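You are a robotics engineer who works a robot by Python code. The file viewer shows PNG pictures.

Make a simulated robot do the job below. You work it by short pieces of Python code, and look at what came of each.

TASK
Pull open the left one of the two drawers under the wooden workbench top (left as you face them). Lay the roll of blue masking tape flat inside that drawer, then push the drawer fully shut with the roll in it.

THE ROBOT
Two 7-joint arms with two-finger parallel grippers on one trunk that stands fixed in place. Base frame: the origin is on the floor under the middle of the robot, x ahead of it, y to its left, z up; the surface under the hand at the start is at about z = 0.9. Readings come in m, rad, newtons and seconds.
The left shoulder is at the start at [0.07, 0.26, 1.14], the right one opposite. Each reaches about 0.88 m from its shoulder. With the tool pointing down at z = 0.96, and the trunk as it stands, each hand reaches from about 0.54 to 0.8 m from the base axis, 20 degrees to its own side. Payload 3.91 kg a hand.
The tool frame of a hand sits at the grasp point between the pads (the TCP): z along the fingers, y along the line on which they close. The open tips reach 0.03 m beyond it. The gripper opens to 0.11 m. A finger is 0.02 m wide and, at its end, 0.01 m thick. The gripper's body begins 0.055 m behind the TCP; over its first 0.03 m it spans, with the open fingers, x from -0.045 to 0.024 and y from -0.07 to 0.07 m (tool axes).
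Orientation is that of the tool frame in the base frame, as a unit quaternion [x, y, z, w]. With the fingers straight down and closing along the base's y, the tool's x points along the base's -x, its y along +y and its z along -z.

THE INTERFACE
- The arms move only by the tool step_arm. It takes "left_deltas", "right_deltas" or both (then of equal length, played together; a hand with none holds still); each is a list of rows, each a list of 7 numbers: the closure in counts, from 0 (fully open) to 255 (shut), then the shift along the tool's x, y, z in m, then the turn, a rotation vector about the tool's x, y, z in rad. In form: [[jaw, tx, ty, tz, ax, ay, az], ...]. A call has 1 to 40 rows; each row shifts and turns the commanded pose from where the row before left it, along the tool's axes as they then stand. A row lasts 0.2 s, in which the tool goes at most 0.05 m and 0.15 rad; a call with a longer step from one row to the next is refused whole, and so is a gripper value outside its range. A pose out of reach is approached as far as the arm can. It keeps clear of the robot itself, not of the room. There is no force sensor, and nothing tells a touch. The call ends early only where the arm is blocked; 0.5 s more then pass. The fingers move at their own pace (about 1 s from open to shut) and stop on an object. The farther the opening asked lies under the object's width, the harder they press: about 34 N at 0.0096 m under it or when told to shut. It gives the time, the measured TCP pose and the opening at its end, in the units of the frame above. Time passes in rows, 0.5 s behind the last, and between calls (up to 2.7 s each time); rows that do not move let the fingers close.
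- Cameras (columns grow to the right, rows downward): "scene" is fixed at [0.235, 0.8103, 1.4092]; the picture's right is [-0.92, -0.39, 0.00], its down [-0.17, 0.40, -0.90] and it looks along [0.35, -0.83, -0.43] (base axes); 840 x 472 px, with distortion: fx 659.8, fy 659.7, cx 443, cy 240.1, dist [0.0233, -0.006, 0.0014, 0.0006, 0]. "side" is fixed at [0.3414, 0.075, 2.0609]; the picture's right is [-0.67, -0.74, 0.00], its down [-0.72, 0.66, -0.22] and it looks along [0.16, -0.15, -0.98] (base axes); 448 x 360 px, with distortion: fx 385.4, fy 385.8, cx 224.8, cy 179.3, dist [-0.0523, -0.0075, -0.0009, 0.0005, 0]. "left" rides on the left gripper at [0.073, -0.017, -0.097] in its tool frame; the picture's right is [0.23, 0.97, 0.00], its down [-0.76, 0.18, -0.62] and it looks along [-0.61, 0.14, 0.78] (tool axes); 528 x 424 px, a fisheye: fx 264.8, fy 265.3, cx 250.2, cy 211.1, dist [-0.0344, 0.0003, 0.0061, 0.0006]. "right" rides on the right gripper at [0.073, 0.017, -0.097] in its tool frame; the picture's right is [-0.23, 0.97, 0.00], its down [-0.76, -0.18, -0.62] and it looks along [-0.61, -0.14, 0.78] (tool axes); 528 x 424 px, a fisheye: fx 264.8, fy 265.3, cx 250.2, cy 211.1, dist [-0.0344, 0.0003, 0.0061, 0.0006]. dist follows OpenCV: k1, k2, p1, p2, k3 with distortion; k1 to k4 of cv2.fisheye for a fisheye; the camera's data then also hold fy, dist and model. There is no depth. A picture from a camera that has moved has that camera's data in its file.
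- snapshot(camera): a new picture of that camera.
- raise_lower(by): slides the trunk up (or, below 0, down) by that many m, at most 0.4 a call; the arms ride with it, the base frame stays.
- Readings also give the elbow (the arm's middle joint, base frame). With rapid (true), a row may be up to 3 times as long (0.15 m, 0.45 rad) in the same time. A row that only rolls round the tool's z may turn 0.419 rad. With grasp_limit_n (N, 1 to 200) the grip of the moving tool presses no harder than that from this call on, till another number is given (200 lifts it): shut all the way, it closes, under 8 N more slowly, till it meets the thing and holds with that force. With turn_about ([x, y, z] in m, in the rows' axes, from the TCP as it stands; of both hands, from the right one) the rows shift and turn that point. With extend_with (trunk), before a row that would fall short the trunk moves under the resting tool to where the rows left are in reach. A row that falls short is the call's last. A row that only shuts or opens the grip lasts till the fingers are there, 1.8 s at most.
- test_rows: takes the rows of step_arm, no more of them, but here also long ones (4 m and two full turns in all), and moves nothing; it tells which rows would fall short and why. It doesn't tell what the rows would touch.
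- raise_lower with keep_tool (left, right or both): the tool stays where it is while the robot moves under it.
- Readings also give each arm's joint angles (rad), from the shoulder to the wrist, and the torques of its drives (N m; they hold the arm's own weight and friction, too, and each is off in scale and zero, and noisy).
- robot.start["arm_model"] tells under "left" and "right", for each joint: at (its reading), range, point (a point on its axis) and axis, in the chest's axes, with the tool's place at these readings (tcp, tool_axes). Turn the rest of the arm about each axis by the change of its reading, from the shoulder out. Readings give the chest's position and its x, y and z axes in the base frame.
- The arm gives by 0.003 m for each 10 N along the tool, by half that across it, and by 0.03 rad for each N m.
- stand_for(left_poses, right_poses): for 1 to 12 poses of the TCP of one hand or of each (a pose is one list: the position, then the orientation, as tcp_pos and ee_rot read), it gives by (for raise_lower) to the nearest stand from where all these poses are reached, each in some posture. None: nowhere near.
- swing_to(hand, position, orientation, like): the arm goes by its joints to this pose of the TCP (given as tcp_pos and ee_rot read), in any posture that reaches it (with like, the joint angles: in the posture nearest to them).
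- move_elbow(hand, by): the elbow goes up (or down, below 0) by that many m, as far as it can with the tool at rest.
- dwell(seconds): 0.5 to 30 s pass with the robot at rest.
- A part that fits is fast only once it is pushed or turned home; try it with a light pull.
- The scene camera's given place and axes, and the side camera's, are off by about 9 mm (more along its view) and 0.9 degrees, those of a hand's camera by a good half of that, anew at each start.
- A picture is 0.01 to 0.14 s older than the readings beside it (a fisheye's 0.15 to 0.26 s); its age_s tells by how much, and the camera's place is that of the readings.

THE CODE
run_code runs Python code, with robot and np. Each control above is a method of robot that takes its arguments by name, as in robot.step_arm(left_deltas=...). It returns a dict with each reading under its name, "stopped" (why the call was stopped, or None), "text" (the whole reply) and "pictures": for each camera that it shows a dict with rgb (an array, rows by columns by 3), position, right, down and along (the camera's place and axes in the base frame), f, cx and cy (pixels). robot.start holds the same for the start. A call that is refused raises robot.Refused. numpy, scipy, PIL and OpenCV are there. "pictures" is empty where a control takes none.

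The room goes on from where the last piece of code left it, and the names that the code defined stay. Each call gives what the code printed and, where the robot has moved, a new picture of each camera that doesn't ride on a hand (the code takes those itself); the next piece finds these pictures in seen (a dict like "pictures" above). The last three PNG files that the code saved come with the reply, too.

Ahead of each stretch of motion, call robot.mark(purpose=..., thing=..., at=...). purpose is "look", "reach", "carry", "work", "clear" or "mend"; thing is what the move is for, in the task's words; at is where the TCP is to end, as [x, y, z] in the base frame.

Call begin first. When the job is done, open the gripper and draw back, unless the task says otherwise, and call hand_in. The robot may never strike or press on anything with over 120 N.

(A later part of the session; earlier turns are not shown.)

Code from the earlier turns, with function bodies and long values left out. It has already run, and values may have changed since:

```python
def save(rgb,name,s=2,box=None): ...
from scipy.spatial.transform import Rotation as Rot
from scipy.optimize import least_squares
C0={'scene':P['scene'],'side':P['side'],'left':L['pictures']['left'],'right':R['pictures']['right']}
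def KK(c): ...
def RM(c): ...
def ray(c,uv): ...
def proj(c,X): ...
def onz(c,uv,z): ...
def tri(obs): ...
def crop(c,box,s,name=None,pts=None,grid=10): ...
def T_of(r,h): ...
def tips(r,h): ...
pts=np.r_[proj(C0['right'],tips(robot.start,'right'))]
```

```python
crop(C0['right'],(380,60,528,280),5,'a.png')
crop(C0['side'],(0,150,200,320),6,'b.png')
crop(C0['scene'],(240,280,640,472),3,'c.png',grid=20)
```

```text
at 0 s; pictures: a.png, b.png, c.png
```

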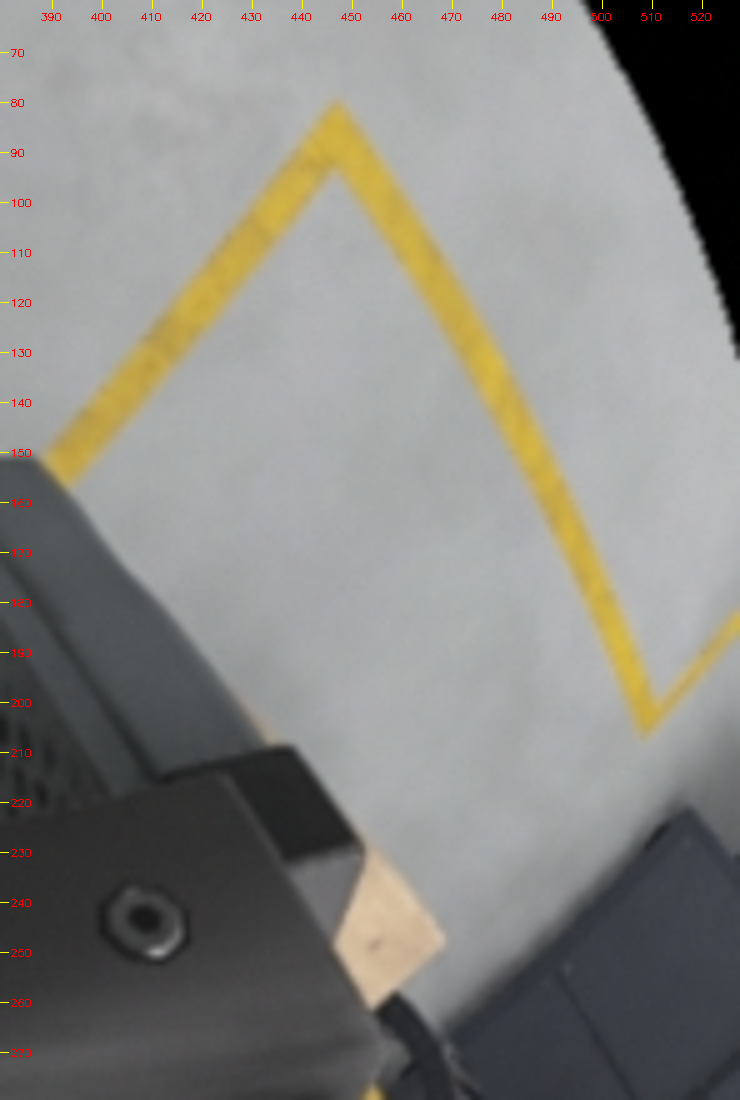

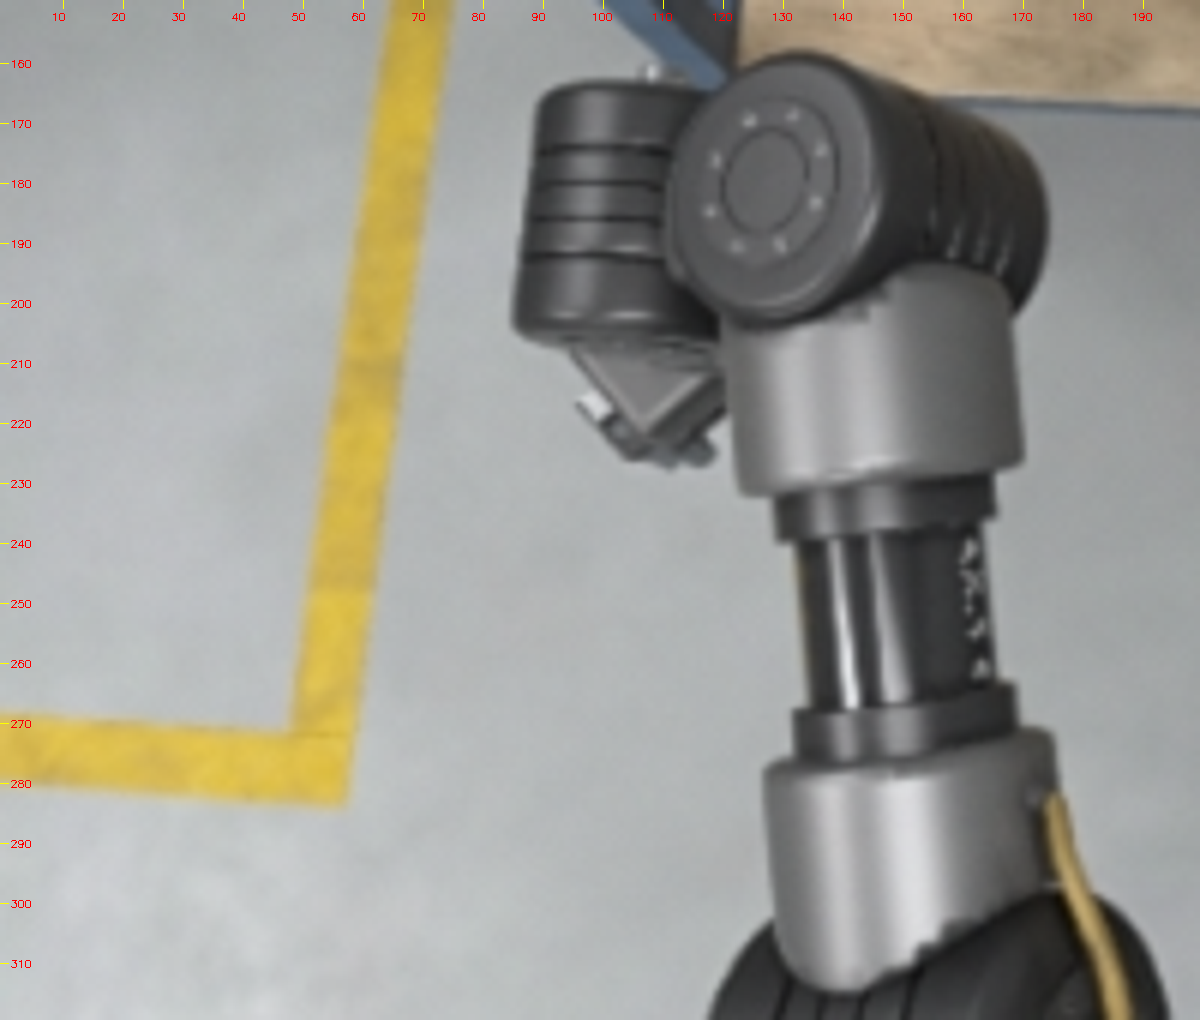

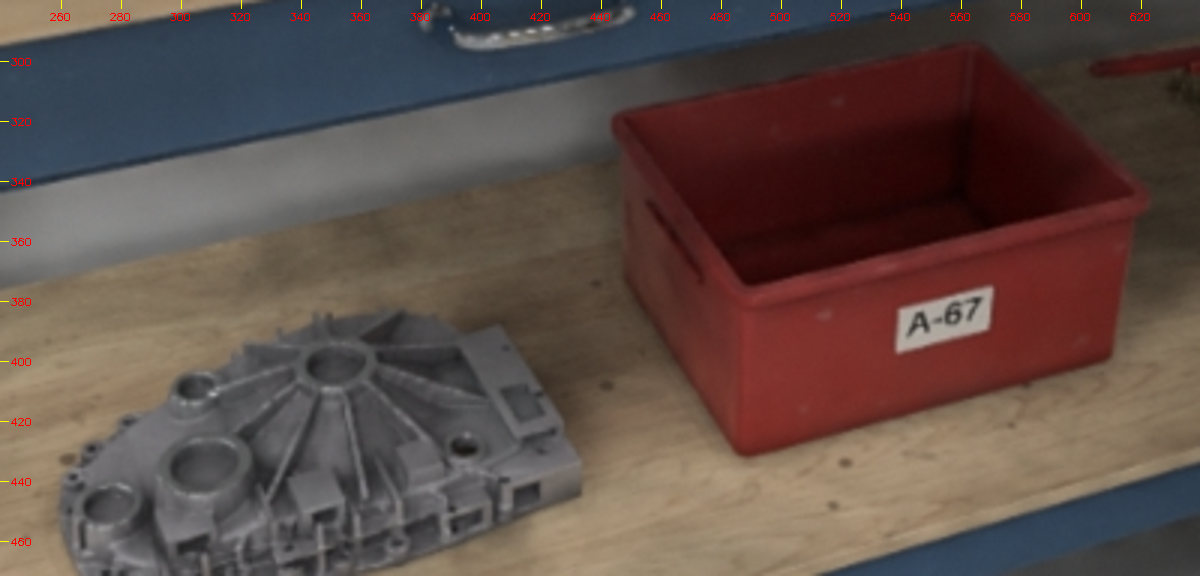

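```python
def adj(c,d):
    c=dict(c); M=RM(c); c['position']=np.array(c['position'])+M@d[:3]; M2=M@Rot.from_rotvec(d[3:]).as_matrix()
    c['right'],c['down'],c['along']=M2.T; return c
VIEW={k:(k,C0[k]) for k in C0}
ties={
'A':('top',{'scene':(429,223.2),'side':(213.6,110.5),'left':(57.3,140.3),'right':(296.2,159.7)}),
'B':('top',{'scene':(382.5,215.3),'side':(192.2,90.2),'left':(64.8,180.7),'right':(306.4,210.6)}),
'C':('top',{'scene':(330.7,234),'side':(156.8,102.8),'right':(368.5,218)}),
'D':('top',{'scene':(144,281),'side':(58.8,118.8),'right':(454.7,248.5)}),
'E':('top',{'scene':(540.8,209.2),'side':(285.7,118),'right':(155.4,74.6)}),
'F':('top',{'scene':(621.6,194),'side':(347.7,117.5),'right':(47,42)}),
'G':('top',{'scene':(603.5,184.5),'right':(40.5,77.7)}),
'f1':(None,{'scene':(180.5,262.4),'side':(76,110)}),
'f2':(None,{'scene':(295.5,239.7),'side':(135,106.5),'left':(133.3,224)}),
'yo':('floor',{'side':(57.3,283.7),'left':(352.4,133.6),'right':(447,79)}),
'yi':('floor',{'side':(47.8,271.7),'left':(347,149),'right':(447.3,93.3)}),
'btn':(None,{'scene':(705,178),'side':(409.5,126.5)}),
'hole':(None,{'scene':(394.7,428),'left':(131.3,107.3)}),
'k1':('shelf',{'scene':(441.7,408),'left':(102.8,91.3)}),
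'ring':(None,{'scene':(276.7,447.5),'left':(163.3,159.7)}),
}
tl=tips(robot.start,'left');tr=tips(robot.start,'right')
known=[('left',tl[0],(151.8,175.5),1),('left',tl[1],(152.4,147.5),1),('left',tl[4],(322.5,208),.7),('left',tl[5],(333.5,183.7),.7),
('right',tr[0],(162.3,197.7),.7),('right',tr[1],(150,172.6),.7),('right',tr[4],(343.3,161),.7),('right',tr[5],(341.4,130.8),.7),
('scene',tl[0],(422.7,131),1),('scene',tl[1],(437,132.6),1),('scene',tl[5],(395.5,158.8),1),('scene',tl[6],(375.7,159),1),
('scene',tr[0],(507,107.7),1),('scene',tr[1],(516.7,109),1),('scene',tr[5],(495.5,124.6),1),
('side',(tr[6]+tr[7])/2,(237,117),1.5)]
names=['scene','side','left','right']
def BA(verbose=True):
    keys=list(ties)
    x0=np.r_[np.zeros(24),0.9,np.concatenate([tri([(VIEW[v][1],uv) for v,uv in ties[k][1].items()])[0] for k in keys])]
    def cams(x): return {v:adj(c,x[6*names.index(n):6*names.index(n)+6]) for v,(n,c) in VIEW.items()}
    def res(x,show=False):
        cs=cams(x);r=[]
        for i,n in enumerate(names):
            s=1 if i<2 else .55
            r+=list(x[6*i:6*i+3]/(0.006*s))+list(x[6*i+3:6*i+6]/(0.01*s))
        for j,k in enumerate(keys):
            X=x[25+3*j:28+3*j]
            for v,uv in ties[k][1].items():
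                e=proj(cs[v],X)[0]-uv; r+=list(e/0.5)
                if show and np.abs(e).max()>0.8: print(k,v,e)
            if ties[k][0]=='top': r.append((X[2]-x[24])/0.0005)
            if ties[k][0]=='floor': r.append(X[2]/0.002)
        for v,X,uv,s in known:
            e=proj(cs[v],X)[0]-uv; r+=list(e/s)
            if show and np.abs(e).max()>1: print('known',v,e)
        return np.array(r)
    s=least_squares(res,x0,loss='soft_l1',f_scale=2,x_scale=0.01)
    if verbose: res(s.x,True); print(s.cost, s.x[:24].reshape(4,6),'top',s.x[24])
    return {n:s.x[6*i:6*i+6] for i,n in enumerate(names)},s.x[24],{k:s.x[25+3*j:28+3*j] for j,k in enumerate(keys)}
D,ZT,PT=BA()
for k in PT: print(k,PT[k])
C={k:adj(C0[k],D[k]) for k in C0}
print('tape',tri([(C['scene'],(387.7,208)),(C['side'],(192.8,94.3)),(C['left'],(62.7,179.2)),(C['right'],(315.8,207.8))]))
E=np.array([onz(C['scene'],uv,ZT) for uv in [(102,297.5),(220,278.5),(300,264.5),(370,253.3),(420,245),(470,236.8),(600,215.5),(735,194)]]);print(E)
E2=np.array([onz(C['side'],uv,ZT) for uv in [(41,127),(140,131),(190,132.8),(260,135.7),(440,143.7)]]);print(E2)
```

```text
yi left [ 0.1633 -0.9577]
known left [-0.2906  1.1433]
known right [1.0352 0.7332]
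known scene [ 1.2296 -0.4958]
23.965706497572597 [[ 0.004  -0.0048  0.0008 -0.0033 -0.0092 -0.0103]
 [ 0.0042  0.0014  0.0063 -0.0031  0.0032 -0.0023]
 [ 0.0031  0.0006 -0.0075  0.0077  0.0027  0.0048]
 [ 0.0034  0.0038  0.0046 -0.0085 -0.0084  0.0033]] top 0.8950264777185775
A [ 0.7179 -0.2294  0.895 ]
B [ 0.8165 -0.2255  0.895 ]
C [ 0.8614 -0.1113  0.895 ]
D [1.0346 0.1591 0.8951]
E [ 0.5439 -0.3839  0.895 ]
F [ 0.4123 -0.5345  0.895 ]
G [ 0.458  -0.5738  0.895 ]
f1 [1.0155 0.0988 0.9036]
f2 [ 0.8947 -0.0505  0.9034]
yo [ 0.8432  0.7818 -0.0002]
yi [0.9309 0.7846 0.0002]
btn [ 0.2581 -0.65    0.9156]
hole [ 0.8497 -0.3069  0.2836]
k1 [ 0.8021 -0.4844  0.2262]
ring [ 1.0858 -0.1462  0.2685]
tape (array([ 0.7957, -0.2115,  0.9186]), [0.001, 0.0006, 0.0002, 0.0013])
[[ 1.0529  0.2227  0.895 ]
 [ 0.9313  0.1035  0.895 ]
 [ 0.843   0.0112  0.895 ]
 [ 0.7573 -0.073   0.895 ]
 [ 0.6928 -0.1381  0.895 ]
 [ 0.6246 -0.2063  0.895 ]
 [ 0.4293 -0.402   0.895 ]
 [ 0.1945 -0.6339  0.895 ]]
[[ 1.051   0.2188  0.895 ]
 [ 0.8238 -0.0099  0.895 ]
 [ 0.7123 -0.1238  0.895 ]
 [ 0.5564 -0.2817  0.895 ]
 [ 0.1494 -0.6945  0.895 ]]
at 0 s; pictures: none, as the robot has not moved
```

```python
ang=np.radians(45.1)
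U=np.array([-np.cos(ang),-np.sin(ang),0]);N=np.array([-np.sin(ang),np.cos(ang),0]);Z=np.array([0,0,1.])
Bm=np.array([U,N,Z])   # base->bench
def tob(p): return np.array(p)@Bm.T
def frb(q): return np.array(q,float)@Bm
print(tob(E),tob(E2))
def line_nz(obs):
    A=[];b=[]
    for c,uv in obs:
        o,d=ray(c,uv);o=tob(o)[1:];d=tob(d)[1:];d/=np.linalg.norm(d);m=np.array([-d[1],d[0]]);A.append(m);b.append(m@o)
    A=np.array(A);b=np.array(b);x=np.linalg.lstsq(A,b,rcond=None)[0];return x,A@x-b
def onn(c,uv,n):
    o,d=ray(c,uv);o=tob(o);d=tob(d);return o+d*(n-o[1])/d[1]
print('bar',line_nz([(C['scene'],(420,290)),(C['left'],(107.8,115.7)),(C['side'],(208,140.3))]))
print('bar',line_nz([(C['scene'],(420,290)),(C['left'],(107.8,115.7))]))
print('top lower edge',line_nz([(C['scene'],(400,266.7)),(C['left'],(100,123.5))]))
print('drawer lower edge',line_nz([(C['scene'],(400,311)),(C['left'],(80,86))]))
print('drawer lower edge',line_nz([(C['scene'],(230,344)),(C['left'],(165,185))]))
for n in(-0.60,-0.61,-0.62):
    print(n,[onn(C['scene'],uv,n) for uv in[(385,285),(448.5,274),(188,350.5),(602.5,268),(181,306),(605,232)]])
print([onn(C['scene'],uv,-0.58) for uv in[(392,291),(400,293),(420,290),(440,286.5),(450,283.5)]])
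# tape
from numpy import pi
tc=np.array([0.7957,-0.2115,0.9186]);print(tob(tc))
for c,uv in [('scene',(358.2,209.5)),('scene',(417.7,207)),('scene',(366,208.5)),('scene',(409.5,207.3)),('side',(175,94.5)),('side',(210.8,94.5)),('right',(281,211)),('right',(350.2,203)),('right',(321,178.5)),('right',(311,235)),('right',(290.5,211)),('right',(341.7,204))]:
    print(c,np.linalg.norm(onz(C[c],uv,tc[2])-tc))
```

```text
[[-0.9009 -0.5886  0.895 ]
 [-0.7307 -0.5866  0.895 ]
 [-0.603  -0.5893  0.895 ]
 [-0.4828 -0.588   0.895 ]
 [-0.3912 -0.5882  0.895 ]
 [-0.2947 -0.5881  0.895 ]
 [-0.0183 -0.5878  0.895 ]
 [ 0.3117 -0.5852  0.895 ]] [[-0.8969 -0.5901  0.895 ]
 [-0.5745 -0.5906  0.895 ]
 [-0.4151 -0.5919  0.895 ]
 [-0.1932 -0.5929  0.895 ]
 [ 0.3865 -0.596   0.895 ]]
bar (array([-0.6028,  0.7941]), array([ 0.    , -0.0001,  0.0001]))
bar (array([-0.6025,  0.7944]), array([0., 0.]))
top lower edge (array([-0.5857,  0.86  ]), array([0., 0.]))
drawer lower edge (array([-0.6593,  0.7205]), array([0., 0.]))
drawer lower edge (array([-0.6551,  0.7248]), array([0., 0.]))
-0.6 [array([-0.4548, -0.6   ,  0.82  ]), array([-0.3314, -0.6   ,  0.8188]), array([-0.7981, -0.6   ,  0.7643]), array([ 0.012 , -0.6   ,  0.7667]), array([-0.7957, -0.6   ,  0.8503]), array([ 0.0071, -0.6   ,  0.8499])]
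-0.61 [array([-0.452 , -0.61  ,  0.8141]), array([-0.3274, -0.61  ,  0.8128]), array([-0.7988, -0.61  ,  0.7578]), array([ 0.0194, -0.61  ,  0.7603]), array([-0.7963, -0.61  ,  0.8447]), array([ 0.0145, -0.61  ,  0.8442])]
-0.62 [array([-0.4492, -0.62  ,  0.8082]), array([-0.3234, -0.62  ,  0.8069]), array([-0.7994, -0.62  ,  0.7514]), array([ 0.0268, -0.62  ,  0.7539]), array([-0.7969, -0.62  ,  0.8391]), array([ 0.0219, -0.62  ,  0.8386])]
[array([-0.4479, -0.58  ,  0.817 ]), array([-0.4331, -0.58  ,  0.8098]), array([-0.395 , -0.58  ,  0.8082]), array([-0.356 , -0.58  ,  0.8076]), array([-0.3363, -0.58  ,  0.81  ])]
[-0.4118 -0.7129  0.9186]
scene 0.0562972948134193
scene 0.057045199462370945
scene 0.04175709076531505
scene 0.04131957824306917
side 0.057306455261866916
side 0.056703449538505576
right 0.05556983216155076
right 0.05630783043309911
right 0.0550829379189818
right 0.057251984928362275
right 0.04077186836260128
right 0.04191170743290084
at 0 s; pictures: none, as the robot has not moved
```

```python
AM=robot.start['arm_model']
def fk(h,q,chest=np.array([0,0,1.139])):
    m=AM[h];Rm=np.eye(3);t=np.zeros(3);pts=[]
    for i in range(7):
        a=np.array(m['axis'][i]);a=a/np.linalg.norm(a);p=np.array(m['point'][i])
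        pts.append(Rm@p+t+chest)
        Ri=Rot.from_rotvec(a*(q[i]-m['at'][i])).as_matrix()
        t=Rm@(p-Ri@p)+t;Rm=Rm@Ri
    return Rm@np.array(m['tcp'])+t+chest,Rm@np.array(m['tool_axes']).T,np.array(pts)
print(fk('left',robot.start['left_joint angles'])[:2])
def ik(h,p,Rt,q0,chest=np.array([0,0,1.139]),w=0.002):
    rg=np.array(AM[h]['range']);q0=np.clip(q0,rg[:,0]+1e-3,rg[:,1]-1e-3)
    def r(q):
        a,b,_=fk(h,q,chest);return np.r_[a-p,0.3*Rot.from_matrix(b.T@Rt).as_rotvec(),w*(q-q0)]
    s=least_squares(r,q0,bounds=(rg[:,0],rg[:,1]));return s.x,np.linalg.norm(s.fun[:6])
def Rhandle(tilt,side):
    z=-N*np.cos(tilt)-Z*np.sin(tilt);x=side*U;y=np.cross(z,x);return np.array([x,y,z]).T
H=np.array([-0.378,-0.6025,0.794])
qL=np.array(robot.start['left_joint angles']);qR=np.array(robot.start['right_joint angles'])
for dz in(0,-0.1):
 for tilt in(0,15):
  for side in(1,-1):
    Rt=Rhandle(np.radians(tilt),side);q=qL
    for dn in (0.1,0.01,0.27):
        q,e=ik('left',frb(H+[0,dn,0]),Rt,q,np.array([0,0,1.139+dz]))
        print(dz,tilt,side,dn,q.round(2),round(e,4),tob(fk('left',q,np.array([0,0,1.139+dz]))[2][3]))
```

```text
(array([0.5722, 0.1305, 1.2031]), array([[-1.    ,  0.0014,  0.0001],
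       [ 0.0014,  1.    ,  0.0009],
       [-0.0001,  0.0009, -1.    ]]))
0 0 1 0.1 [ 0.79  0.19 -1.53  1.29  0.49 -0.13  2.45] 0.0001 [-0.4519 -0.0286  0.8746]
0 0 1 0.01 [ 0.86 -0.09 -1.46  0.79  0.4   0.06  2.54] 0.0 [-0.3882 -0.1139  0.8969]
0 0 1 0.27 [ 0.6   0.57 -1.56  1.84  0.62 -0.17  2.22] 0.0 [-0.4947  0.1251  0.8637]
0 0 -1 0.1 [ 1.23 -0.01 -2.54  1.18  1.01 -0.58 -0.01] 0.0001 [-0.4644 -0.1276  0.9897]
0 0 -1 0.01 [ 1.13 -0.19 -2.43  0.66  0.74 -0.36  0.25] 0.0 [-0.396  -0.1587  0.9604]
0 0 -1 0.27 [ 1.13  0.34 -2.52  1.76  1.36 -0.43 -0.65] 0.0 [-0.534  -0.0139  0.9604]
0 15 1 0.1 [ 1.05  0.22 -1.79  1.43  0.33 -0.45  2.76] 0.0001 [-0.5    -0.0558  0.9466]
0 15 1 0.01 [ 1.07 -0.02 -1.73  0.98  0.21 -0.26  2.86] 0.0 [-0.4387 -0.126   0.9538]
0 15 1 0.27 [ 0.89  0.6  -1.82  1.96  0.56 -0.53  2.41] 0.0 [-0.544   0.0898  0.925 ]
0 15 -1 0.1 [ 1.44 -0.02 -2.57  1.39  0.64 -0.67  0.24] 0.0001 [-0.4798 -0.145   1.0645]
0 15 -1 0.01 [ 1.35 -0.17 -2.46  0.96  0.41 -0.44  0.42] 0.0 [-0.4271 -0.1753  1.0349]
0 15 -1 0.27 [ 1.29  0.36 -2.53  1.93  1.08 -0.65 -0.52] 0.0001 [-0.5567 -0.0226  1.016 ]
-0.1 0 1 0.1 [ 1.01  0.27 -1.63  1.56  0.48 -0.4   2.55] 0.0001 [-0.5052 -0.0395  0.8387]
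-0.1 0 1 0.01 [ 1.05  0.04 -1.58  1.16  0.38 -0.25  2.67] 0.0 [-0.4545 -0.1107  0.851 ]
-0.1 0 1 0.27 [ 0.81  0.63 -1.64  2.1   0.64 -0.44  2.24] 0.0 [-0.5391  0.109   0.8151]
-0.1 0 -1 0.1 [ 1.47  0.06 -2.47  1.5   0.95 -0.68 -0.06] 0.0001 [-0.5    -0.1287  0.9758]
-0.1 0 -1 0.01 [ 1.4  -0.08 -2.35  1.1   0.67 -0.53  0.18] 0.0 [-0.4542 -0.1631  0.955 ]
-0.1 0 -1 0.27 [ 1.26  0.46 -2.36  2.08  1.22 -0.52 -0.79] 0.0001 [-0.5686  0.0087  0.9121]
-0.1 15 1 0.1 [ 1.29  0.27 -1.82  1.65  0.19 -0.62  2.96] 0.0001 [-0.5363 -0.0662  0.928 ]
-0.1 15 1 0.01 [ 1.27  0.06 -1.72  1.25  0.07 -0.44  3.  ] 0.0 [-0.4828 -0.1269  0.9215]
-0.1 15 1 0.27 [ 1.06  0.65 -1.75  2.19  0.39 -0.75  2.54] 0.0 [-0.574   0.0841  0.8787]
-0.1 15 -1 0.1 [ 1.72 -0.01 -2.57  1.63  0.53 -0.75  0.4 ] 0.0001 [-0.4854 -0.1482  1.0693]
-0.1 15 -1 0.01 [ 1.63 -0.14 -2.46  1.24  0.31 -0.54  0.57] 0.0 [-0.4462 -0.1803  1.0384]
-0.1 15 -1 0.27 [ 1.49  0.45 -2.44  2.18  0.94 -0.78 -0.5 ] 0.0001 [-0.5819 -0.0072  0.9863]
at 0 s; pictures: none, as the robot has not moved
```

```python
def Rdown(yaw=0,tilt=0):
    # yaw 0: tool x = N (towards robot), closing along the bench edge
    R0=np.array([N,np.cross(-Z,N),-Z]).T
    return Rot.from_rotvec(Z*yaw).as_matrix()@R0@Rot.from_rotvec([0,-tilt,0]).as_matrix()
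def pose(p,Rm): return list(map(float,p))+list(map(float,Rot.from_matrix(Rm).as_quat()))
for dz in(0,-0.05,-0.1,-0.15):
  for tilt in (0,8):
    q=qR;ch=np.array([0,0,1.139+dz])
    for b in([-0.365,-0.713,1.0],[-0.365,-0.713,0.929],[-0.3,-0.5,1.0],[-0.3,-0.5,0.775],[-0.2,-0.5,0.775]):
        q,e=ik('right',frb(b),Rdown(0,np.radians(tilt)),q,ch)
        pts=fk('right',q,ch)[2]
        print(dz,tilt,b,q.round(2),round(e,4),tob(pts[3]),tob(pts[4]))
print(robot.stand_for(left_poses=[pose(frb(H+[0,d,0]),Rhandle(0,1)) for d in(0.01,0.28)],right_poses=[pose(frb(b),Rdown()) for b in([-0.365,-0.713,1.0],[-0.365,-0.713,0.929],[-0.3,-0.5,1.0],[-0.3,-0.5,0.775])])['text'])
```

```text
0 0 [-0.365, -0.713, 1.0] [ 1.87  0.   -2.57  0.51 -1.14  0.97  2.99] 0.0462 [-0.1363 -0.4836  1.2275] [-0.3311 -0.6134  1.223 ]
0 0 [-0.365, -0.713, 0.929] [ 1.75 -0.01 -2.57  0.44 -1.08  0.93  3.  ] 0.0387 [-0.1451 -0.4862  1.1793] [-0.3359 -0.6205  1.1596]
0 0 [-0.3, -0.5, 1.0] [ 2.   -0.04 -2.27  0.87 -1.47  0.87  3.  ] 0.0772 [-0.1408 -0.455   1.2763] [-0.3685 -0.5043  1.2533]
0 0 [-0.3, -0.5, 0.775] [ 1.34  0.17 -1.5   0.91 -1.47 -0.13  3.  ] 0.0545 [-0.1011 -0.518   1.0542] [-0.3292 -0.5589  1.0205]
0 0 [-0.2, -0.5, 0.775] [ 1.2   0.54 -1.37  1.39 -1.47 -0.19  3.  ] 0.0884 [ 0.0286 -0.5786  1.0232] [-0.2037 -0.5993  1.0027]
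0 8 [-0.365, -0.713, 1.0] [ 1.86 -0.04 -2.57  0.47 -1.18  0.86  2.96] 0.0309 [-0.1475 -0.4726  1.2225] [-0.3448 -0.5987  1.2224]
0 8 [-0.365, -0.713, 0.929] [ 1.74 -0.04 -2.57  0.42 -1.11  0.82  3.  ] 0.0239 [-0.1543 -0.4761  1.1764] [-0.3486 -0.6056  1.1581]
0 8 [-0.3, -0.5, 1.0] [ 2.   -0.11 -2.33  0.82 -1.47  0.83  3.  ] 0.093 [-0.1561 -0.4347  1.276 ] [-0.3839 -0.4835  1.2524]
0 8 [-0.3, -0.5, 0.775] [ 1.3   0.15 -1.45  0.91 -1.47 -0.33  3.  ] 0.0691 [-0.1055 -0.5103  1.0419] [-0.3347 -0.5468  1.0112]
0 8 [-0.2, -0.5, 0.775] [ 1.11  0.56 -1.26  1.48 -1.47 -0.41  3.  ] 0.1034 [ 0.0432 -0.5738  0.999 ] [-0.1904 -0.5868  0.99  ]
-0.05 0 [-0.365, -0.713, 1.0] [ 1.96  0.01 -2.57  0.54 -1.18  1.    2.96] 0.055 [-0.1291 -0.4787  1.2078] [-0.3254 -0.606   1.2159]
-0.05 0 [-0.365, -0.713, 0.929] [ 1.84  0.   -2.57  0.5  -1.12  0.96  3.  ] 0.0433 [-0.1388 -0.4851  1.1643] [-0.3327 -0.6159  1.1545]
-0.05 0 [-0.3, -0.5, 1.0] [ 2.12 -0.07 -2.37  0.9  -1.47  1.01  3.  ] 0.0676 [-0.1341 -0.4347  1.2654] [-0.3618 -0.4869  1.2494]
-0.05 0 [-0.3, -0.5, 0.775] [ 1.5   0.13 -1.7   0.87 -1.47  0.12  3.  ] 0.0699 [-0.1186 -0.5139  1.0582] [-0.3465 -0.5554  1.0243]
-0.05 0 [-0.2, -0.5, 0.775] [ 1.4   0.54 -1.54  1.38 -1.47  0.02  3.  ] 0.1051 [ 0.0155 -0.589   1.0329] [-0.217  -0.6061  1.0106]
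-0.05 8 [-0.365, -0.713, 1.0] [ 1.94 -0.03 -2.57  0.5  -1.23  0.89  2.93] 0.0394 [-0.1407 -0.468   1.2029] [-0.3391 -0.5916  1.216 ]
-0.05 8 [-0.365, -0.713, 0.929] [ 1.83 -0.04 -2.57  0.46 -1.16  0.85  2.98] 0.0282 [-0.1498 -0.4741  1.1593] [-0.3464 -0.6011  1.1536]
-0.05 8 [-0.3, -0.5, 1.0] [ 2.13 -0.14 -2.43  0.86 -1.47  0.97  3.  ] 0.0828 [-0.1477 -0.415   1.2654] [-0.3757 -0.4661  1.249 ]
-0.05 8 [-0.3, -0.5, 0.775] [ 1.48  0.09 -1.68  0.84 -1.47 -0.02  3.  ] 0.086 [-0.1289 -0.5036  1.0526] [-0.3574 -0.5423  1.0193]
-0.05 8 [-0.2, -0.5, 0.775] [ 1.34  0.56 -1.45  1.46 -1.47 -0.17  3.  ] 0.1222 [ 0.0286 -0.5898  1.0147] [-0.2051 -0.5981  1.0021]
-0.1 0 [-0.365, -0.713, 1.0] [ 2.04  0.01 -2.57  0.57 -1.22  1.02  2.95] 0.0665 [-0.1204 -0.4723  1.1863] [-0.3175 -0.597   1.2071]
-0.1 0 [-0.365, -0.713, 0.929] [ 1.92  0.01 -2.57  0.53 -1.17  0.98  2.97] 0.051 [-0.1323 -0.4809  1.1452] [-0.3281 -0.6093  1.1481]
-0.1 0 [-0.3, -0.5, 1.0] [ 2.23 -0.09 -2.44  0.93 -1.47  1.12  3.  ] 0.0538 [-0.1235 -0.4143  1.2499] [-0.351  -0.4695  1.2427]
-0.1 0 [-0.3, -0.5, 0.775] [ 1.65  0.08 -1.9   0.84 -1.47  0.37  3.  ] 0.0791 [-0.1327 -0.5014  1.0611] [-0.3604 -0.5447  1.0281]
-0.1 0 [-0.2, -0.5, 0.775] [ 1.61  0.5  -1.72  1.35 -1.47  0.24  3.  ] 0.1159 [-0.0013 -0.5873  1.0484] [-0.2334 -0.6037  1.0218]
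-0.1 8 [-0.365, -0.713, 1.0] [ 2.02 -0.03 -2.57  0.53 -1.27  0.91  2.91] 0.0507 [-0.1324 -0.4618  1.1815] [-0.3311 -0.5829  1.2078]
-0.1 8 [-0.365, -0.713, 0.929] [ 1.91 -0.03 -2.57  0.49 -1.21  0.88  2.95] 0.0355 [-0.1438 -0.4701  1.1403] [-0.3418 -0.5948  1.1479]
-0.1 8 [-0.3, -0.5, 1.0] [ 2.24 -0.15 -2.49  0.9  -1.47  1.07  3.  ] 0.0684 [-0.1355 -0.3954  1.2504] [-0.3633 -0.4489  1.2427]
-0.1 8 [-0.3, -0.5, 0.775] [ 1.65  0.02 -1.92  0.79 -1.47  0.28  3.  ] 0.0958 [-0.1478 -0.4855  1.0595] [-0.3756 -0.528   1.0258]
-0.1 8 [-0.2, -0.5, 0.775] [ 1.58  0.52 -1.67  1.41 -1.47  0.08  3.  ] 0.1343 [ 0.006  -0.5901  1.0397] [-0.2272 -0.5978  1.0193]
-0.15 0 [-0.365, -0.713, 1.0] [ 2.11  0.02 -2.57  0.6  -1.25  1.04  2.93] 0.0806 [-0.1105 -0.4648  1.1629] [-0.3076 -0.5867  1.1961]
-0.15 0 [-0.365, -0.713, 0.929] [ 2.    0.01 -2.57  0.56 -1.21  1.01  2.95] 0.0614 [-0.1242 -0.4752  1.1246] [-0.3211 -0.601   1.14  ]
-0.15 0 [-0.3, -0.5, 1.0] [ 2.33 -0.11 -2.5   0.95 -1.47  1.21  3.  ] 0.0363 [-0.1105 -0.3942  1.2297] [-0.3373 -0.4525  1.2329]
-0.15 0 [-0.3, -0.5, 0.775] [ 1.8   0.02 -2.07  0.84 -1.47  0.6   3.  ] 0.0824 [-0.1408 -0.4841  1.0602] [-0.3684 -0.5297  1.0299]
-0.15 0 [-0.2, -0.5, 0.775] [ 1.81  0.43 -1.91  1.33 -1.47  0.45  3.  ] 0.1203 [-0.0173 -0.5727  1.0636] [-0.2487 -0.5918  1.0331]
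-0.15 8 [-0.365, -0.713, 1.0] [ 2.1  -0.02 -2.57  0.55 -1.3   0.93  2.89] 0.0646 [-0.1229 -0.4545  1.1582] [-0.3211 -0.5728  1.1975]
-0.15 8 [-0.365, -0.713, 0.929] [ 1.99 -0.03 -2.57  0.52 -1.25  0.9   2.92] 0.0457 [-0.1361 -0.4646  1.1197] [-0.3348 -0.5868  1.1405]
-0.15 8 [-0.3, -0.5, 1.0] [ 2.35 -0.17 -2.53  0.93 -1.47  1.15  3.  ] 0.0502 [-0.1208 -0.3762  1.2304] [-0.3482 -0.4321  1.2333]
-0.15 8 [-0.3, -0.5, 0.775] [ 1.8  -0.05 -2.12  0.78 -1.47  0.54  3.  ] 0.099 [-0.1575 -0.4647  1.0595] [-0.385  -0.5102  1.0284]
-0.15 8 [-0.2, -0.5, 0.775] [ 1.81  0.43 -1.89  1.35 -1.47  0.33  3.  ] 0.1393 [-0.0172 -0.5728  1.0637] [-0.2494 -0.5845  1.0354]
by: None
at 0 s; pictures: scene, side
```

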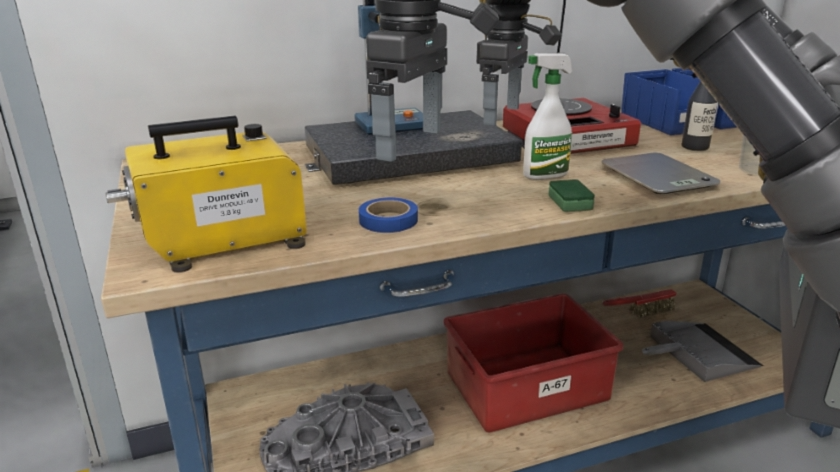

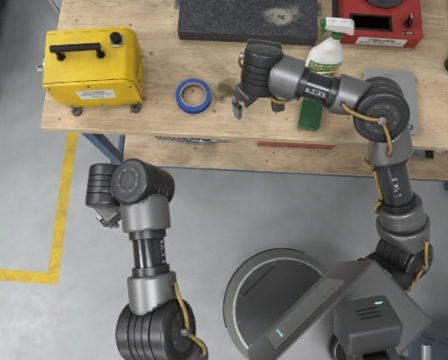

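```python
print('bottle',tob(tri([(C['scene'],(551,58)),(C['side'],(340,20))])[0]), tob(onz(C['scene'],(547,172),ZT)))
def Rd(yawdeg,tiltdeg):
    # yaw 0: as at the start (leans along base +x); positive yaw to the left
    R0=np.diag([-1.,1,-1])
    return Rot.from_rotvec(Z*np.radians(yawdeg)).as_matrix()@R0@Rot.from_rotvec([0,-np.radians(tiltdeg),0]).as_matrix()
print(Rd(0,20)[:,2])
def ikm(h,p,Rt,q0,ch):
    rg=np.array(AM[h]['range']);q0=np.clip(q0,rg[:,0]+1e-3,rg[:,1]-1e-3)
    def r(q):
        a,b,_=fk(h,q,ch);mg=np.minimum(q-rg[:,0],rg[:,1]-q)
        return np.r_[a-p,0.3*Rot.from_matrix(b.T@Rt).as_rotvec(),0.0005*(q-q0),0.01*np.maximum(0,0.25-mg)]
    s=least_squares(r,q0,bounds=(rg[:,0],rg[:,1]),max_nfev=40);q=s.x
    return q,np.linalg.norm(s.fun[:6]),np.minimum(q-rg[:,0],rg[:,1]-q).min()
for dz in (0.05,0,-0.08):
 ch=np.array([0,0,1.139+dz])
 for tilt in (15,22,30):
  for yaw in (-20,0,20):
   Rt=Rd(yaw,tilt);o=[]
   for s in(-1,1):
    p=tc+s*0.047*Rt[:,1];p[2]=0.928
    q,e,m=ikm('right',p,Rt,qR,ch);q2,e2,m2=ikm('right',p+[-0.02,0,0.05],Rt,q,ch)
    o.append((round(e,3),round(m,2),round(e2,3),round(m2,2)))
   print(dz,tilt,yaw,np.array(o).ravel(),q.round(2))
```

```text
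bottle [-0.0076 -0.8402  1.1527] [ 0.0072 -0.8432  0.895 ]
[ 0.342   0.     -0.9397]
0.05 15 -20 [0.007 0.    0.    0.24  0.04  0.    0.024 0.   ] [ 1.62 -0.15 -2.57  0.33 -0.89  0.68  2.78]
0.05 15 0 [0.012 0.    0.    0.08  0.019 0.    0.003 0.   ] [ 1.62 -0.13 -2.57  0.33 -0.83  0.74  2.47]
0.05 15 20 [0.024 0.    0.009 0.    0.003 0.    0.    0.29 ] [ 1.62 -0.1  -2.57  0.34 -0.78  0.83  2.15]
0.05 22 -20 [0.    0.25  0.    0.35  0.023 0.    0.007 0.   ] [ 1.6  -0.17 -2.57  0.31 -0.88  0.58  2.79]
0.05 22 0 [0.    0.25  0.    0.38  0.001 0.08  0.    0.34 ] [ 1.6  -0.13 -2.48  0.31 -0.84  0.61  2.42]
0.05 22 20 [0.002 0.    0.    0.33  0.    0.3   0.    0.49 ] [ 1.69  0.06 -2.27  0.66 -0.8   0.45  2.1 ]
0.05 30 -20 [0.    0.25  0.    0.25  0.005 0.    0.    0.31 ] [ 1.57 -0.2  -2.57  0.28 -0.87  0.46  2.8 ]
0.05 30 0 [0.   0.31 0.   0.36 0.   0.31 0.   0.38] [ 1.69  0.04 -2.26  0.74 -0.79  0.17  2.49]
0.05 30 20 [0.   0.39 0.   0.48 0.   0.42 0.   0.46] [ 1.7   0.2  -2.14  0.92 -0.71  0.17  2.13]
0 15 -20 [0.007 0.    0.    0.12  0.039 0.    0.027 0.   ] [ 1.7  -0.15 -2.57  0.36 -0.94  0.72  2.76]
0 15 0 [0.012 0.    0.001 0.    0.018 0.    0.006 0.   ] [ 1.71 -0.13 -2.57  0.36 -0.88  0.79  2.45]
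0 15 20 [0.024 0.    0.012 0.    0.003 0.    0.    0.22 ] [ 1.71 -0.1  -2.57  0.37 -0.83  0.88  2.13]
0 22 -20 [0.    0.25  0.    0.32  0.022 0.    0.009 0.   ] [ 1.68 -0.17 -2.57  0.33 -0.93  0.63  2.77]
0 22 0 [0.   0.25 0.   0.32 0.   0.1  0.   0.32] [ 1.69 -0.13 -2.46  0.33 -0.91  0.65  2.39]
0 22 20 [0.001 0.    0.    0.25  0.    0.32  0.    0.44 ] [ 1.77  0.06 -2.24  0.67 -0.87  0.48  2.08]
0 30 -20 [0.    0.25  0.    0.25  0.004 0.    0.    0.29 ] [ 1.66 -0.2  -2.57  0.3  -0.92  0.51  2.78]
0 30 0 [0.   0.32 0.   0.4  0.   0.37 0.   0.45] [ 1.76  0.05 -2.2   0.76 -0.88  0.19  2.45]
0 30 20 [0.   0.39 0.   0.52 0.   0.4  0.   0.43] [ 1.8   0.2  -2.17  0.95 -0.74  0.23  2.17]
-0.08 15 -20 [0.015 0.    0.009 0.    0.045 0.    0.038 0.   ] [ 1.83 -0.14 -2.57  0.4  -1.01  0.79  2.73]
-0.08 15 0 [0.019 0.    0.013 0.    0.024 0.    0.018 0.   ] [ 1.84 -0.13 -2.57  0.41 -0.96  0.86  2.42]
-0.08 15 20 [0.03  0.    0.024 0.    0.009 0.    0.003 0.   ] [ 1.85 -0.09 -2.57  0.42 -0.91  0.95  2.1 ]
-0.08 22 -20 [0.    0.19  0.    0.25  0.027 0.    0.019 0.   ] [ 1.82 -0.17 -2.57  0.37 -1.    0.7   2.73]
-0.08 22 0 [0.    0.12  0.    0.25  0.002 0.    0.    0.14 ] [ 1.83 -0.14 -2.57  0.38 -0.92  0.8   2.44]
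-0.08 22 20 [0.007 0.    0.    0.02  0.    0.25  0.    0.33 ] [ 1.89  0.02 -2.32  0.62 -0.93  0.64  2.08]
-0.08 30 -20 [0.    0.29  0.    0.27  0.007 0.    0.001 0.06 ] [ 1.8  -0.2  -2.57  0.34 -1.    0.59  2.74]
-0.08 30 0 [0.   0.31 0.   0.35 0.   0.36 0.   0.41] [ 1.89  0.03 -2.21  0.72 -0.97  0.31  2.42]
-0.08 30 20 [0.   0.32 0.   0.42 0.   0.37 0.   0.4 ] [ 1.93  0.18 -2.19  0.94 -0.81  0.35  2.19]
at 0 s; pictures: none, as the robot has not moved
```

```python
from scipy.spatial.transform import Slerp
ch=np.array([0,0,1.139])
for yaw in (0,15,30,45):
  o=[]
  for u in(-0.25,-0.35,-0.45,-0.55):
    q=np.array([1.76,0.05,-2.2,0.76,-0.88,0.19,2.45]);ms=[]
    for z in(0.96,0.86,0.775):
        q,e,m=ikm('right',frb([u,-0.49,z]),Rd(yaw,25),q,ch);ms.append(m if e<0.002 else -e)
    o.append(np.round(ms,2))
  print(yaw,o)
def jaw(w): return float(np.clip(255*(1-w/0.11),0,255))
CMD={h:T_of(robot.start,h) for h in('left','right')}
JAW={'left':0.,'right':0.}
def plan(h,wps,v=0.038,w=0.12,n=None,smooth=0.04,start=None):
    """wps: list of (pos,R,jaw). One eased motion through them, corners rounded."""
    p0,R0=start if start else CMD[h]
    ps=[np.array(p0)]+[np.array(x[0],float) for x in wps];Rs=Rot.from_matrix([R0]+[x[1] for x in wps]);js=[JAW[h]]+[x[2] for x in wps]
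    d=[max(np.linalg.norm(ps[i+1]-ps[i])/v,(Rs[i].inv()*Rs[i+1]).magnitude()/w,1e-3) for i in range(len(wps))]
    s=np.r_[0,np.cumsum(d)];sl=Slerp(s,Rs)
    if n is None: n=int(np.ceil(s[-1]+2))
    vel=np.array([min(1,(i+1)/3,(n-i)/3) for i in range(n)]);t=np.cumsum(vel)/vel.sum()*s[-1];t[-1]=s[-1]
    ps=np.array(ps);f=lambda tt:np.array([np.interp(tt,s,ps[:,k]) for k in range(3)])
    rows=[];p,Rm=np.array(p0),R0;path=[]
    for tt in t:
        hw=min(smooth/v,tt,s[-1]-tt)
        pn=np.mean([f(x) for x in np.linspace(tt-hw,tt+hw,9)],0);Rn=sl(min(tt,s[-1])).as_matrix()
        rows.append([float(np.interp(tt,s,js))]+list(map(float,Rm.T@(pn-p)))+list(map(float,Rot.from_matrix(Rm.T@Rn).as_rotvec())))
        p,Rm=pn,Rn;path.append((p,Rm))
    return rows,path
def report(r):
    print('stopped',r['stopped'],'t',r['time'])
    for h in('left','right'):
        p,Rm=T_of(r,h)
        print(h,'bench',tob(p),'err',tob(p-CMD[h][0]),'rot err',Rot.from_matrix(CMD[h][1].T@Rm).as_rotvec(),'grip',r[h+'_grip_width'],'q',r[h+'_joint angles'],'tau',r[h+'_joint torques'],'elbow',tob(r[h+'_elbow']))
    print('chest',r['chest position'])
def go(plans,**kw):
    global last
    r=robot.step_arm(**{h+'_deltas':pl[0] for h,pl in plans.items()},**kw)
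    for h,pl in plans.items(): CMD[h]=pl[1][-1];JAW[h]=pl[0][-1][0]
    last=r;report(r);return r
RH=Rhandle(0,1)
pl=plan('left',[(frb(H+[0,0.10,0]),RH,jaw(0.05))])
print(len(pl[0]))
rest=[[jaw(.05),0,0,0.09,0,0,0],[jaw(.05),0,0,-0.29,0,0,0]]
print(robot.test_rows(left_deltas=pl[0]+rest)['text'])
```

```text
0 [array([-0.03, -0.02,  0.  ]), array([0.  , 0.02, 0.19]), array([0.19, 0.25, 0.32]), array([-0.01, -0.01, -0.02])]
15 [array([0.1 , 0.2 , 0.37]), array([0.24, 0.3 , 0.41]), array([0.38, 0.4 , 0.4 ]), array([ 0.06,  0.04, -0.01])]
30 [array([0.39, 0.44, 0.46]), array([0.43, 0.55, 0.52]), array([0.5 , 0.46, 0.39]), array([0.13, 0.12, 0.02])]
45 [array([0.43, 0.48, 0.52]), array([0.57, 0.52, 0.46]), array([0.54, 0.5 , 0.45]), array([0.16, 0.14, 0.  ])]
17
left hand would fall short: row 6, 7, 8 (row 6: joint 5, 7 at its end (1 is at the shoulder); short by 0.011 m and 0.035 rad; another posture of the arm reaches the last pose; with extend_with the robot looks for a place from which the rows are in reach)
at 0 s; pictures: scene, side
```

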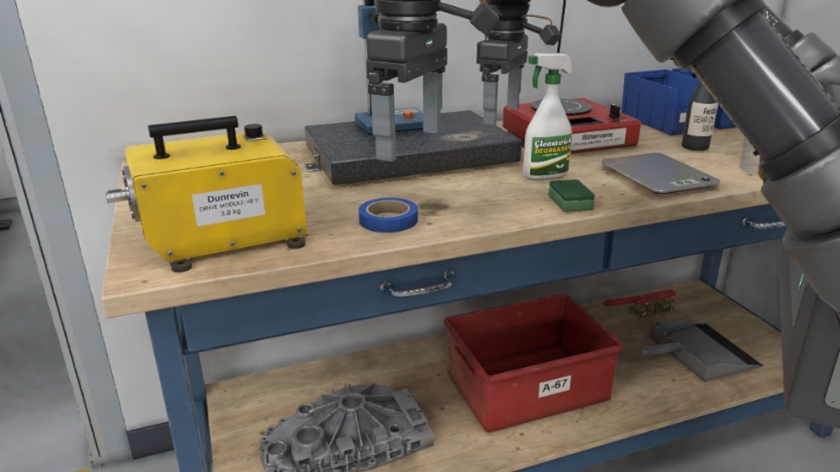

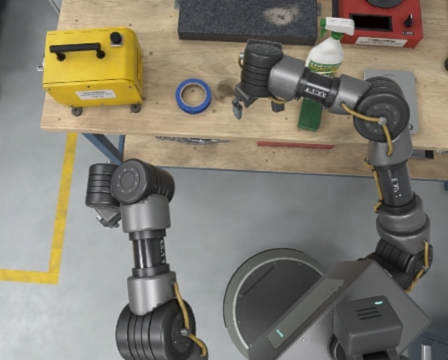

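```python
qg,e,m=ikm('left',frb(H+[0,0.10,0]),RH,np.array([0.9,0.15,-1.7,1.29,0.49,-0.2,2.45]),ch);print(qg,e,m)
wps=[]
for s in np.linspace(0,1,7)[1:]:
    p,Rm,pts=fk('left',qL+(qg-qL)*s);print(tob(p),tob(Rm[:,2]),tob(pts[3]),tob(pts[4]))
    wps.append((p,Rot.from_matrix(Rm).as_matrix(),jaw(0.05)*min(1,s*1.2)))
wps[-1]=(frb(H+[0,0.10,0]),RH,jaw(0.05))
pl=plan('left',wps);print(len(pl[0]))
print(robot.test_rows(left_deltas=pl[0]+rest)['text'])
```

```text
[ 0.8469  0.186  -1.6447  1.2806  0.5621 -0.1594  2.5224] 1.4105382966031647e-07 0.4795243785729544
[-0.4944 -0.3854  1.0705] [ 0.0994 -0.0648 -0.9929] [-0.4405 -0.1172  1.3343] [-0.4603 -0.3493  1.3105]
[-0.4448 -0.4499  0.9544] [ 0.2887 -0.2364 -0.9278] [-0.4778 -0.1359  1.2464] [-0.4754 -0.3635  1.1915]
[-0.3751 -0.4993  0.8794] [ 0.4888 -0.4632 -0.7393] [-0.4986 -0.1374  1.1513] [-0.4732 -0.3574  1.0753]
[-0.3265 -0.5306  0.8465] [ 0.5551 -0.706  -0.4399] [-0.502  -0.1209  1.0555] [-0.4562 -0.3327  0.9668]
[-0.3281 -0.5367  0.8295] [ 0.3842 -0.9118 -0.1449] [-0.4887 -0.0869  0.9654] [-0.4269 -0.2915  0.8698]
[-0.378  -0.5025  0.794 ] [-0. -1. -0.] [-0.4602 -0.0372  0.8873] [-0.388  -0.236   0.7869]
25
every row is in reach
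at 0 s; pictures: scene, side
```

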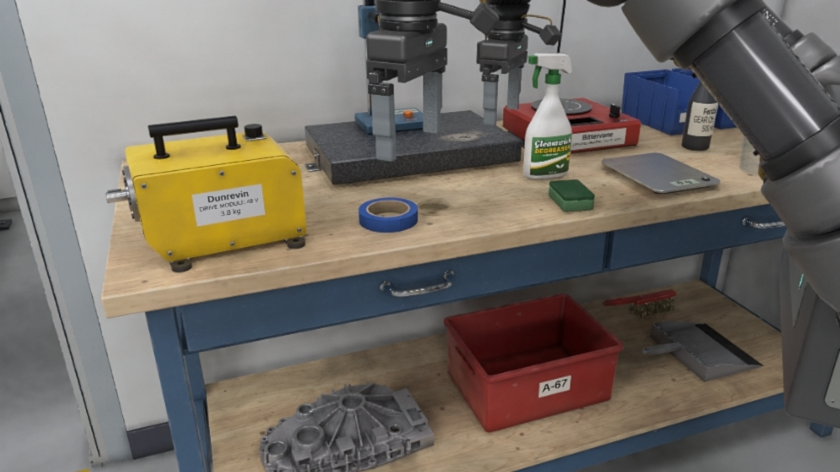

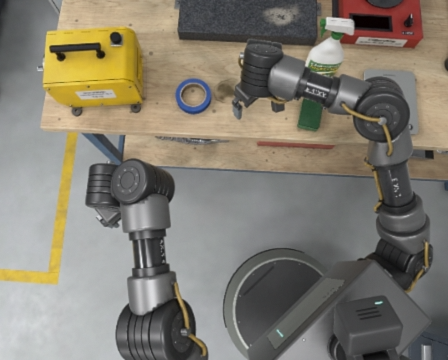

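```python
pA,RA=CMD['left'];pB=frb(H+[0,0.10,0])
for mix in (0.3,0.5,0.8,1.0):
    w2=[]
    sl=Slerp([0,1],Rot.from_matrix([RA,RH]))
    for s,wp in zip(np.linspace(0,1,7)[1:],wps):
        Rm=Slerp([0,1],Rot.from_matrix([sl(s).as_matrix(),wp[1]]))(mix).as_matrix()
        w2.append((pA+(pB-pA)*s,Rm,wp[2]))
    pl=plan('left',w2);t=robot.test_rows(left_deltas=pl[0]+rest)['text'];print(mix,len(pl[0]),t)
    if t.startswith('every'): break
```

```text
0.3 18 every row is in reach
at 0 s; pictures: scene, side
```

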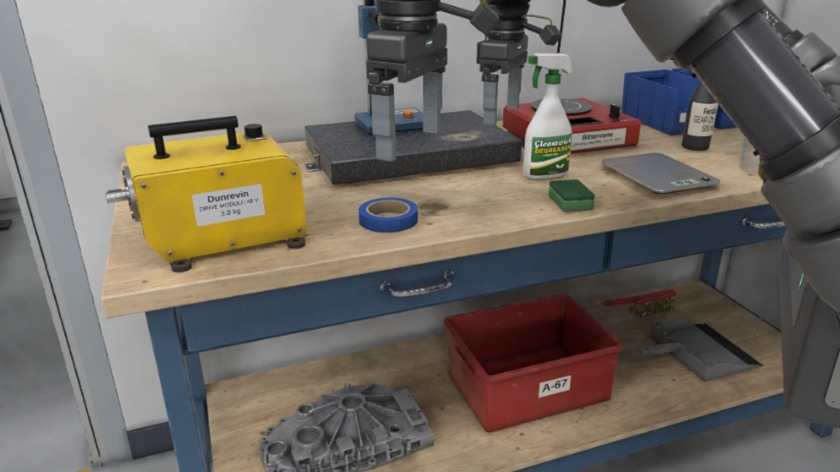

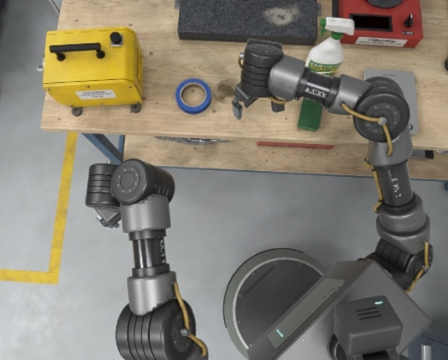

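```python
robot.mark(purpose='reach',thing='handle of the left drawer',at=list(map(float,frb(H+[0,0.01,0]))))
r=go({'left':pl})
def snap(h): return adj(robot.snapshot(camera=h)['pictures'][h],D[h])
cl1=snap('left')
hp=frb([[u,H[1],H[2]] for u in(-0.42,-0.378,-0.336)]+[[-0.4425,-0.644,0.794],[-0.3138,-0.644,0.794]])
crop(cl1,(0,0,528,424),2,'a.png',proj(cl1,hp),grid=40)
```

```text
stopped None t 4.1
left bench [-0.3756 -0.5004  0.7926] err [ 0.0024  0.0021 -0.0014] rot err [0.0018 0.0022 0.0008] grip 0.0501 q [0.845, 0.187, -1.655, 1.281, 0.572, -0.159, 2.522] tau [13.28, -3.81, 8.73, 6.48, 1.36, 0.43, -0.25] elbow [-0.4579 -0.0371  0.8878]
right bench [-0.2285 -0.6137  1.1373] err [-0.0001 -0.0002 -0.0002] rot err [-0.     0.002 -0.   ] grip 0.1099 q [2.314, 0.281, -2.292, 1.189, -1.459, 0.822, 2.257] tau [22.4, -1.26, 2.66, -4.54, 0.0, 0.48, -0.1] elbow [-0.0088 -0.4952  1.3762]
chest [-0.0003, 0.0004, 1.1416]
at 4 s; pictures: scene, side, a.png
```

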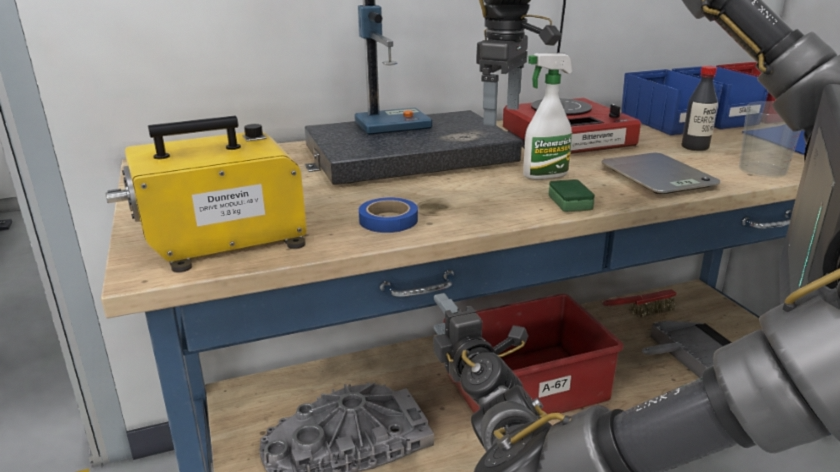

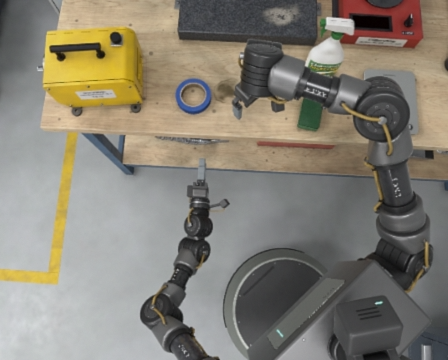

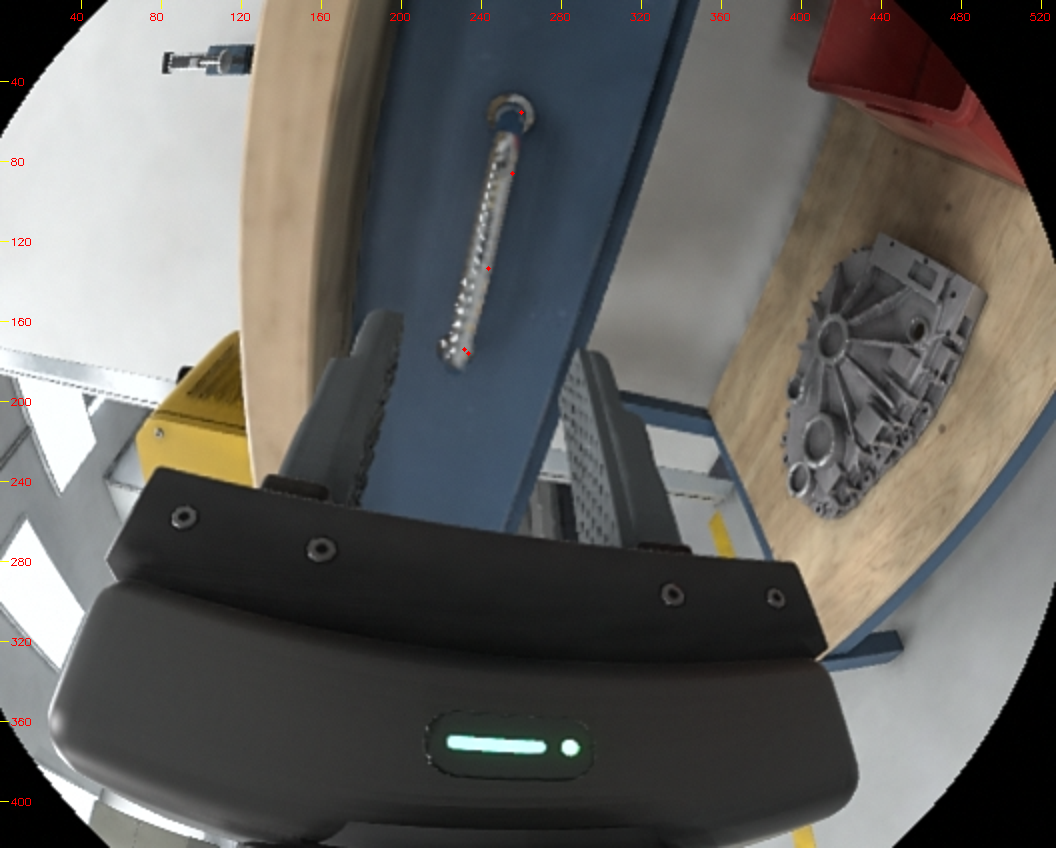

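```python
print('bar',line_nz([(C['scene'],(420,290)),(C['left'],(107.8,115.7)),(cl1,(240,126))]), line_nz([(C['scene'],(420,290)),(cl1,(240,126))]))
for a,b in [((385,285),(227,174)),((448.5,274),(255.7,57.5))]:
    X,e=tri([(C['scene'],a),(cl1,b)]);print(tob(X),e)
print('top lower edge',line_nz([(C['scene'],(400,266.7)),(cl1,(158,120))]))
print('face lower edge',line_nz([(C['scene'],(400,308)),(cl1,(300,120))]))
crop(cl1,(190,30,330,200),6,'a.png',proj(cl1,hp))
```

```text
bar (array([-0.5992,  0.798 ]), array([-0.0013,  0.0008,  0.0007])) (array([-0.5952,  0.7989]), array([-0., -0.]))
[-0.4426 -0.6409  0.7976] [0.0018, 0.0018]
[-0.3162 -0.6367  0.7975] [0.0006, 0.0006]
top lower edge (array([-0.5825,  0.8618]), array([-0., -0.]))
face lower edge (array([-0.6337,  0.7438]), array([-0., -0.]))
at 4 s; pictures: a.png
```

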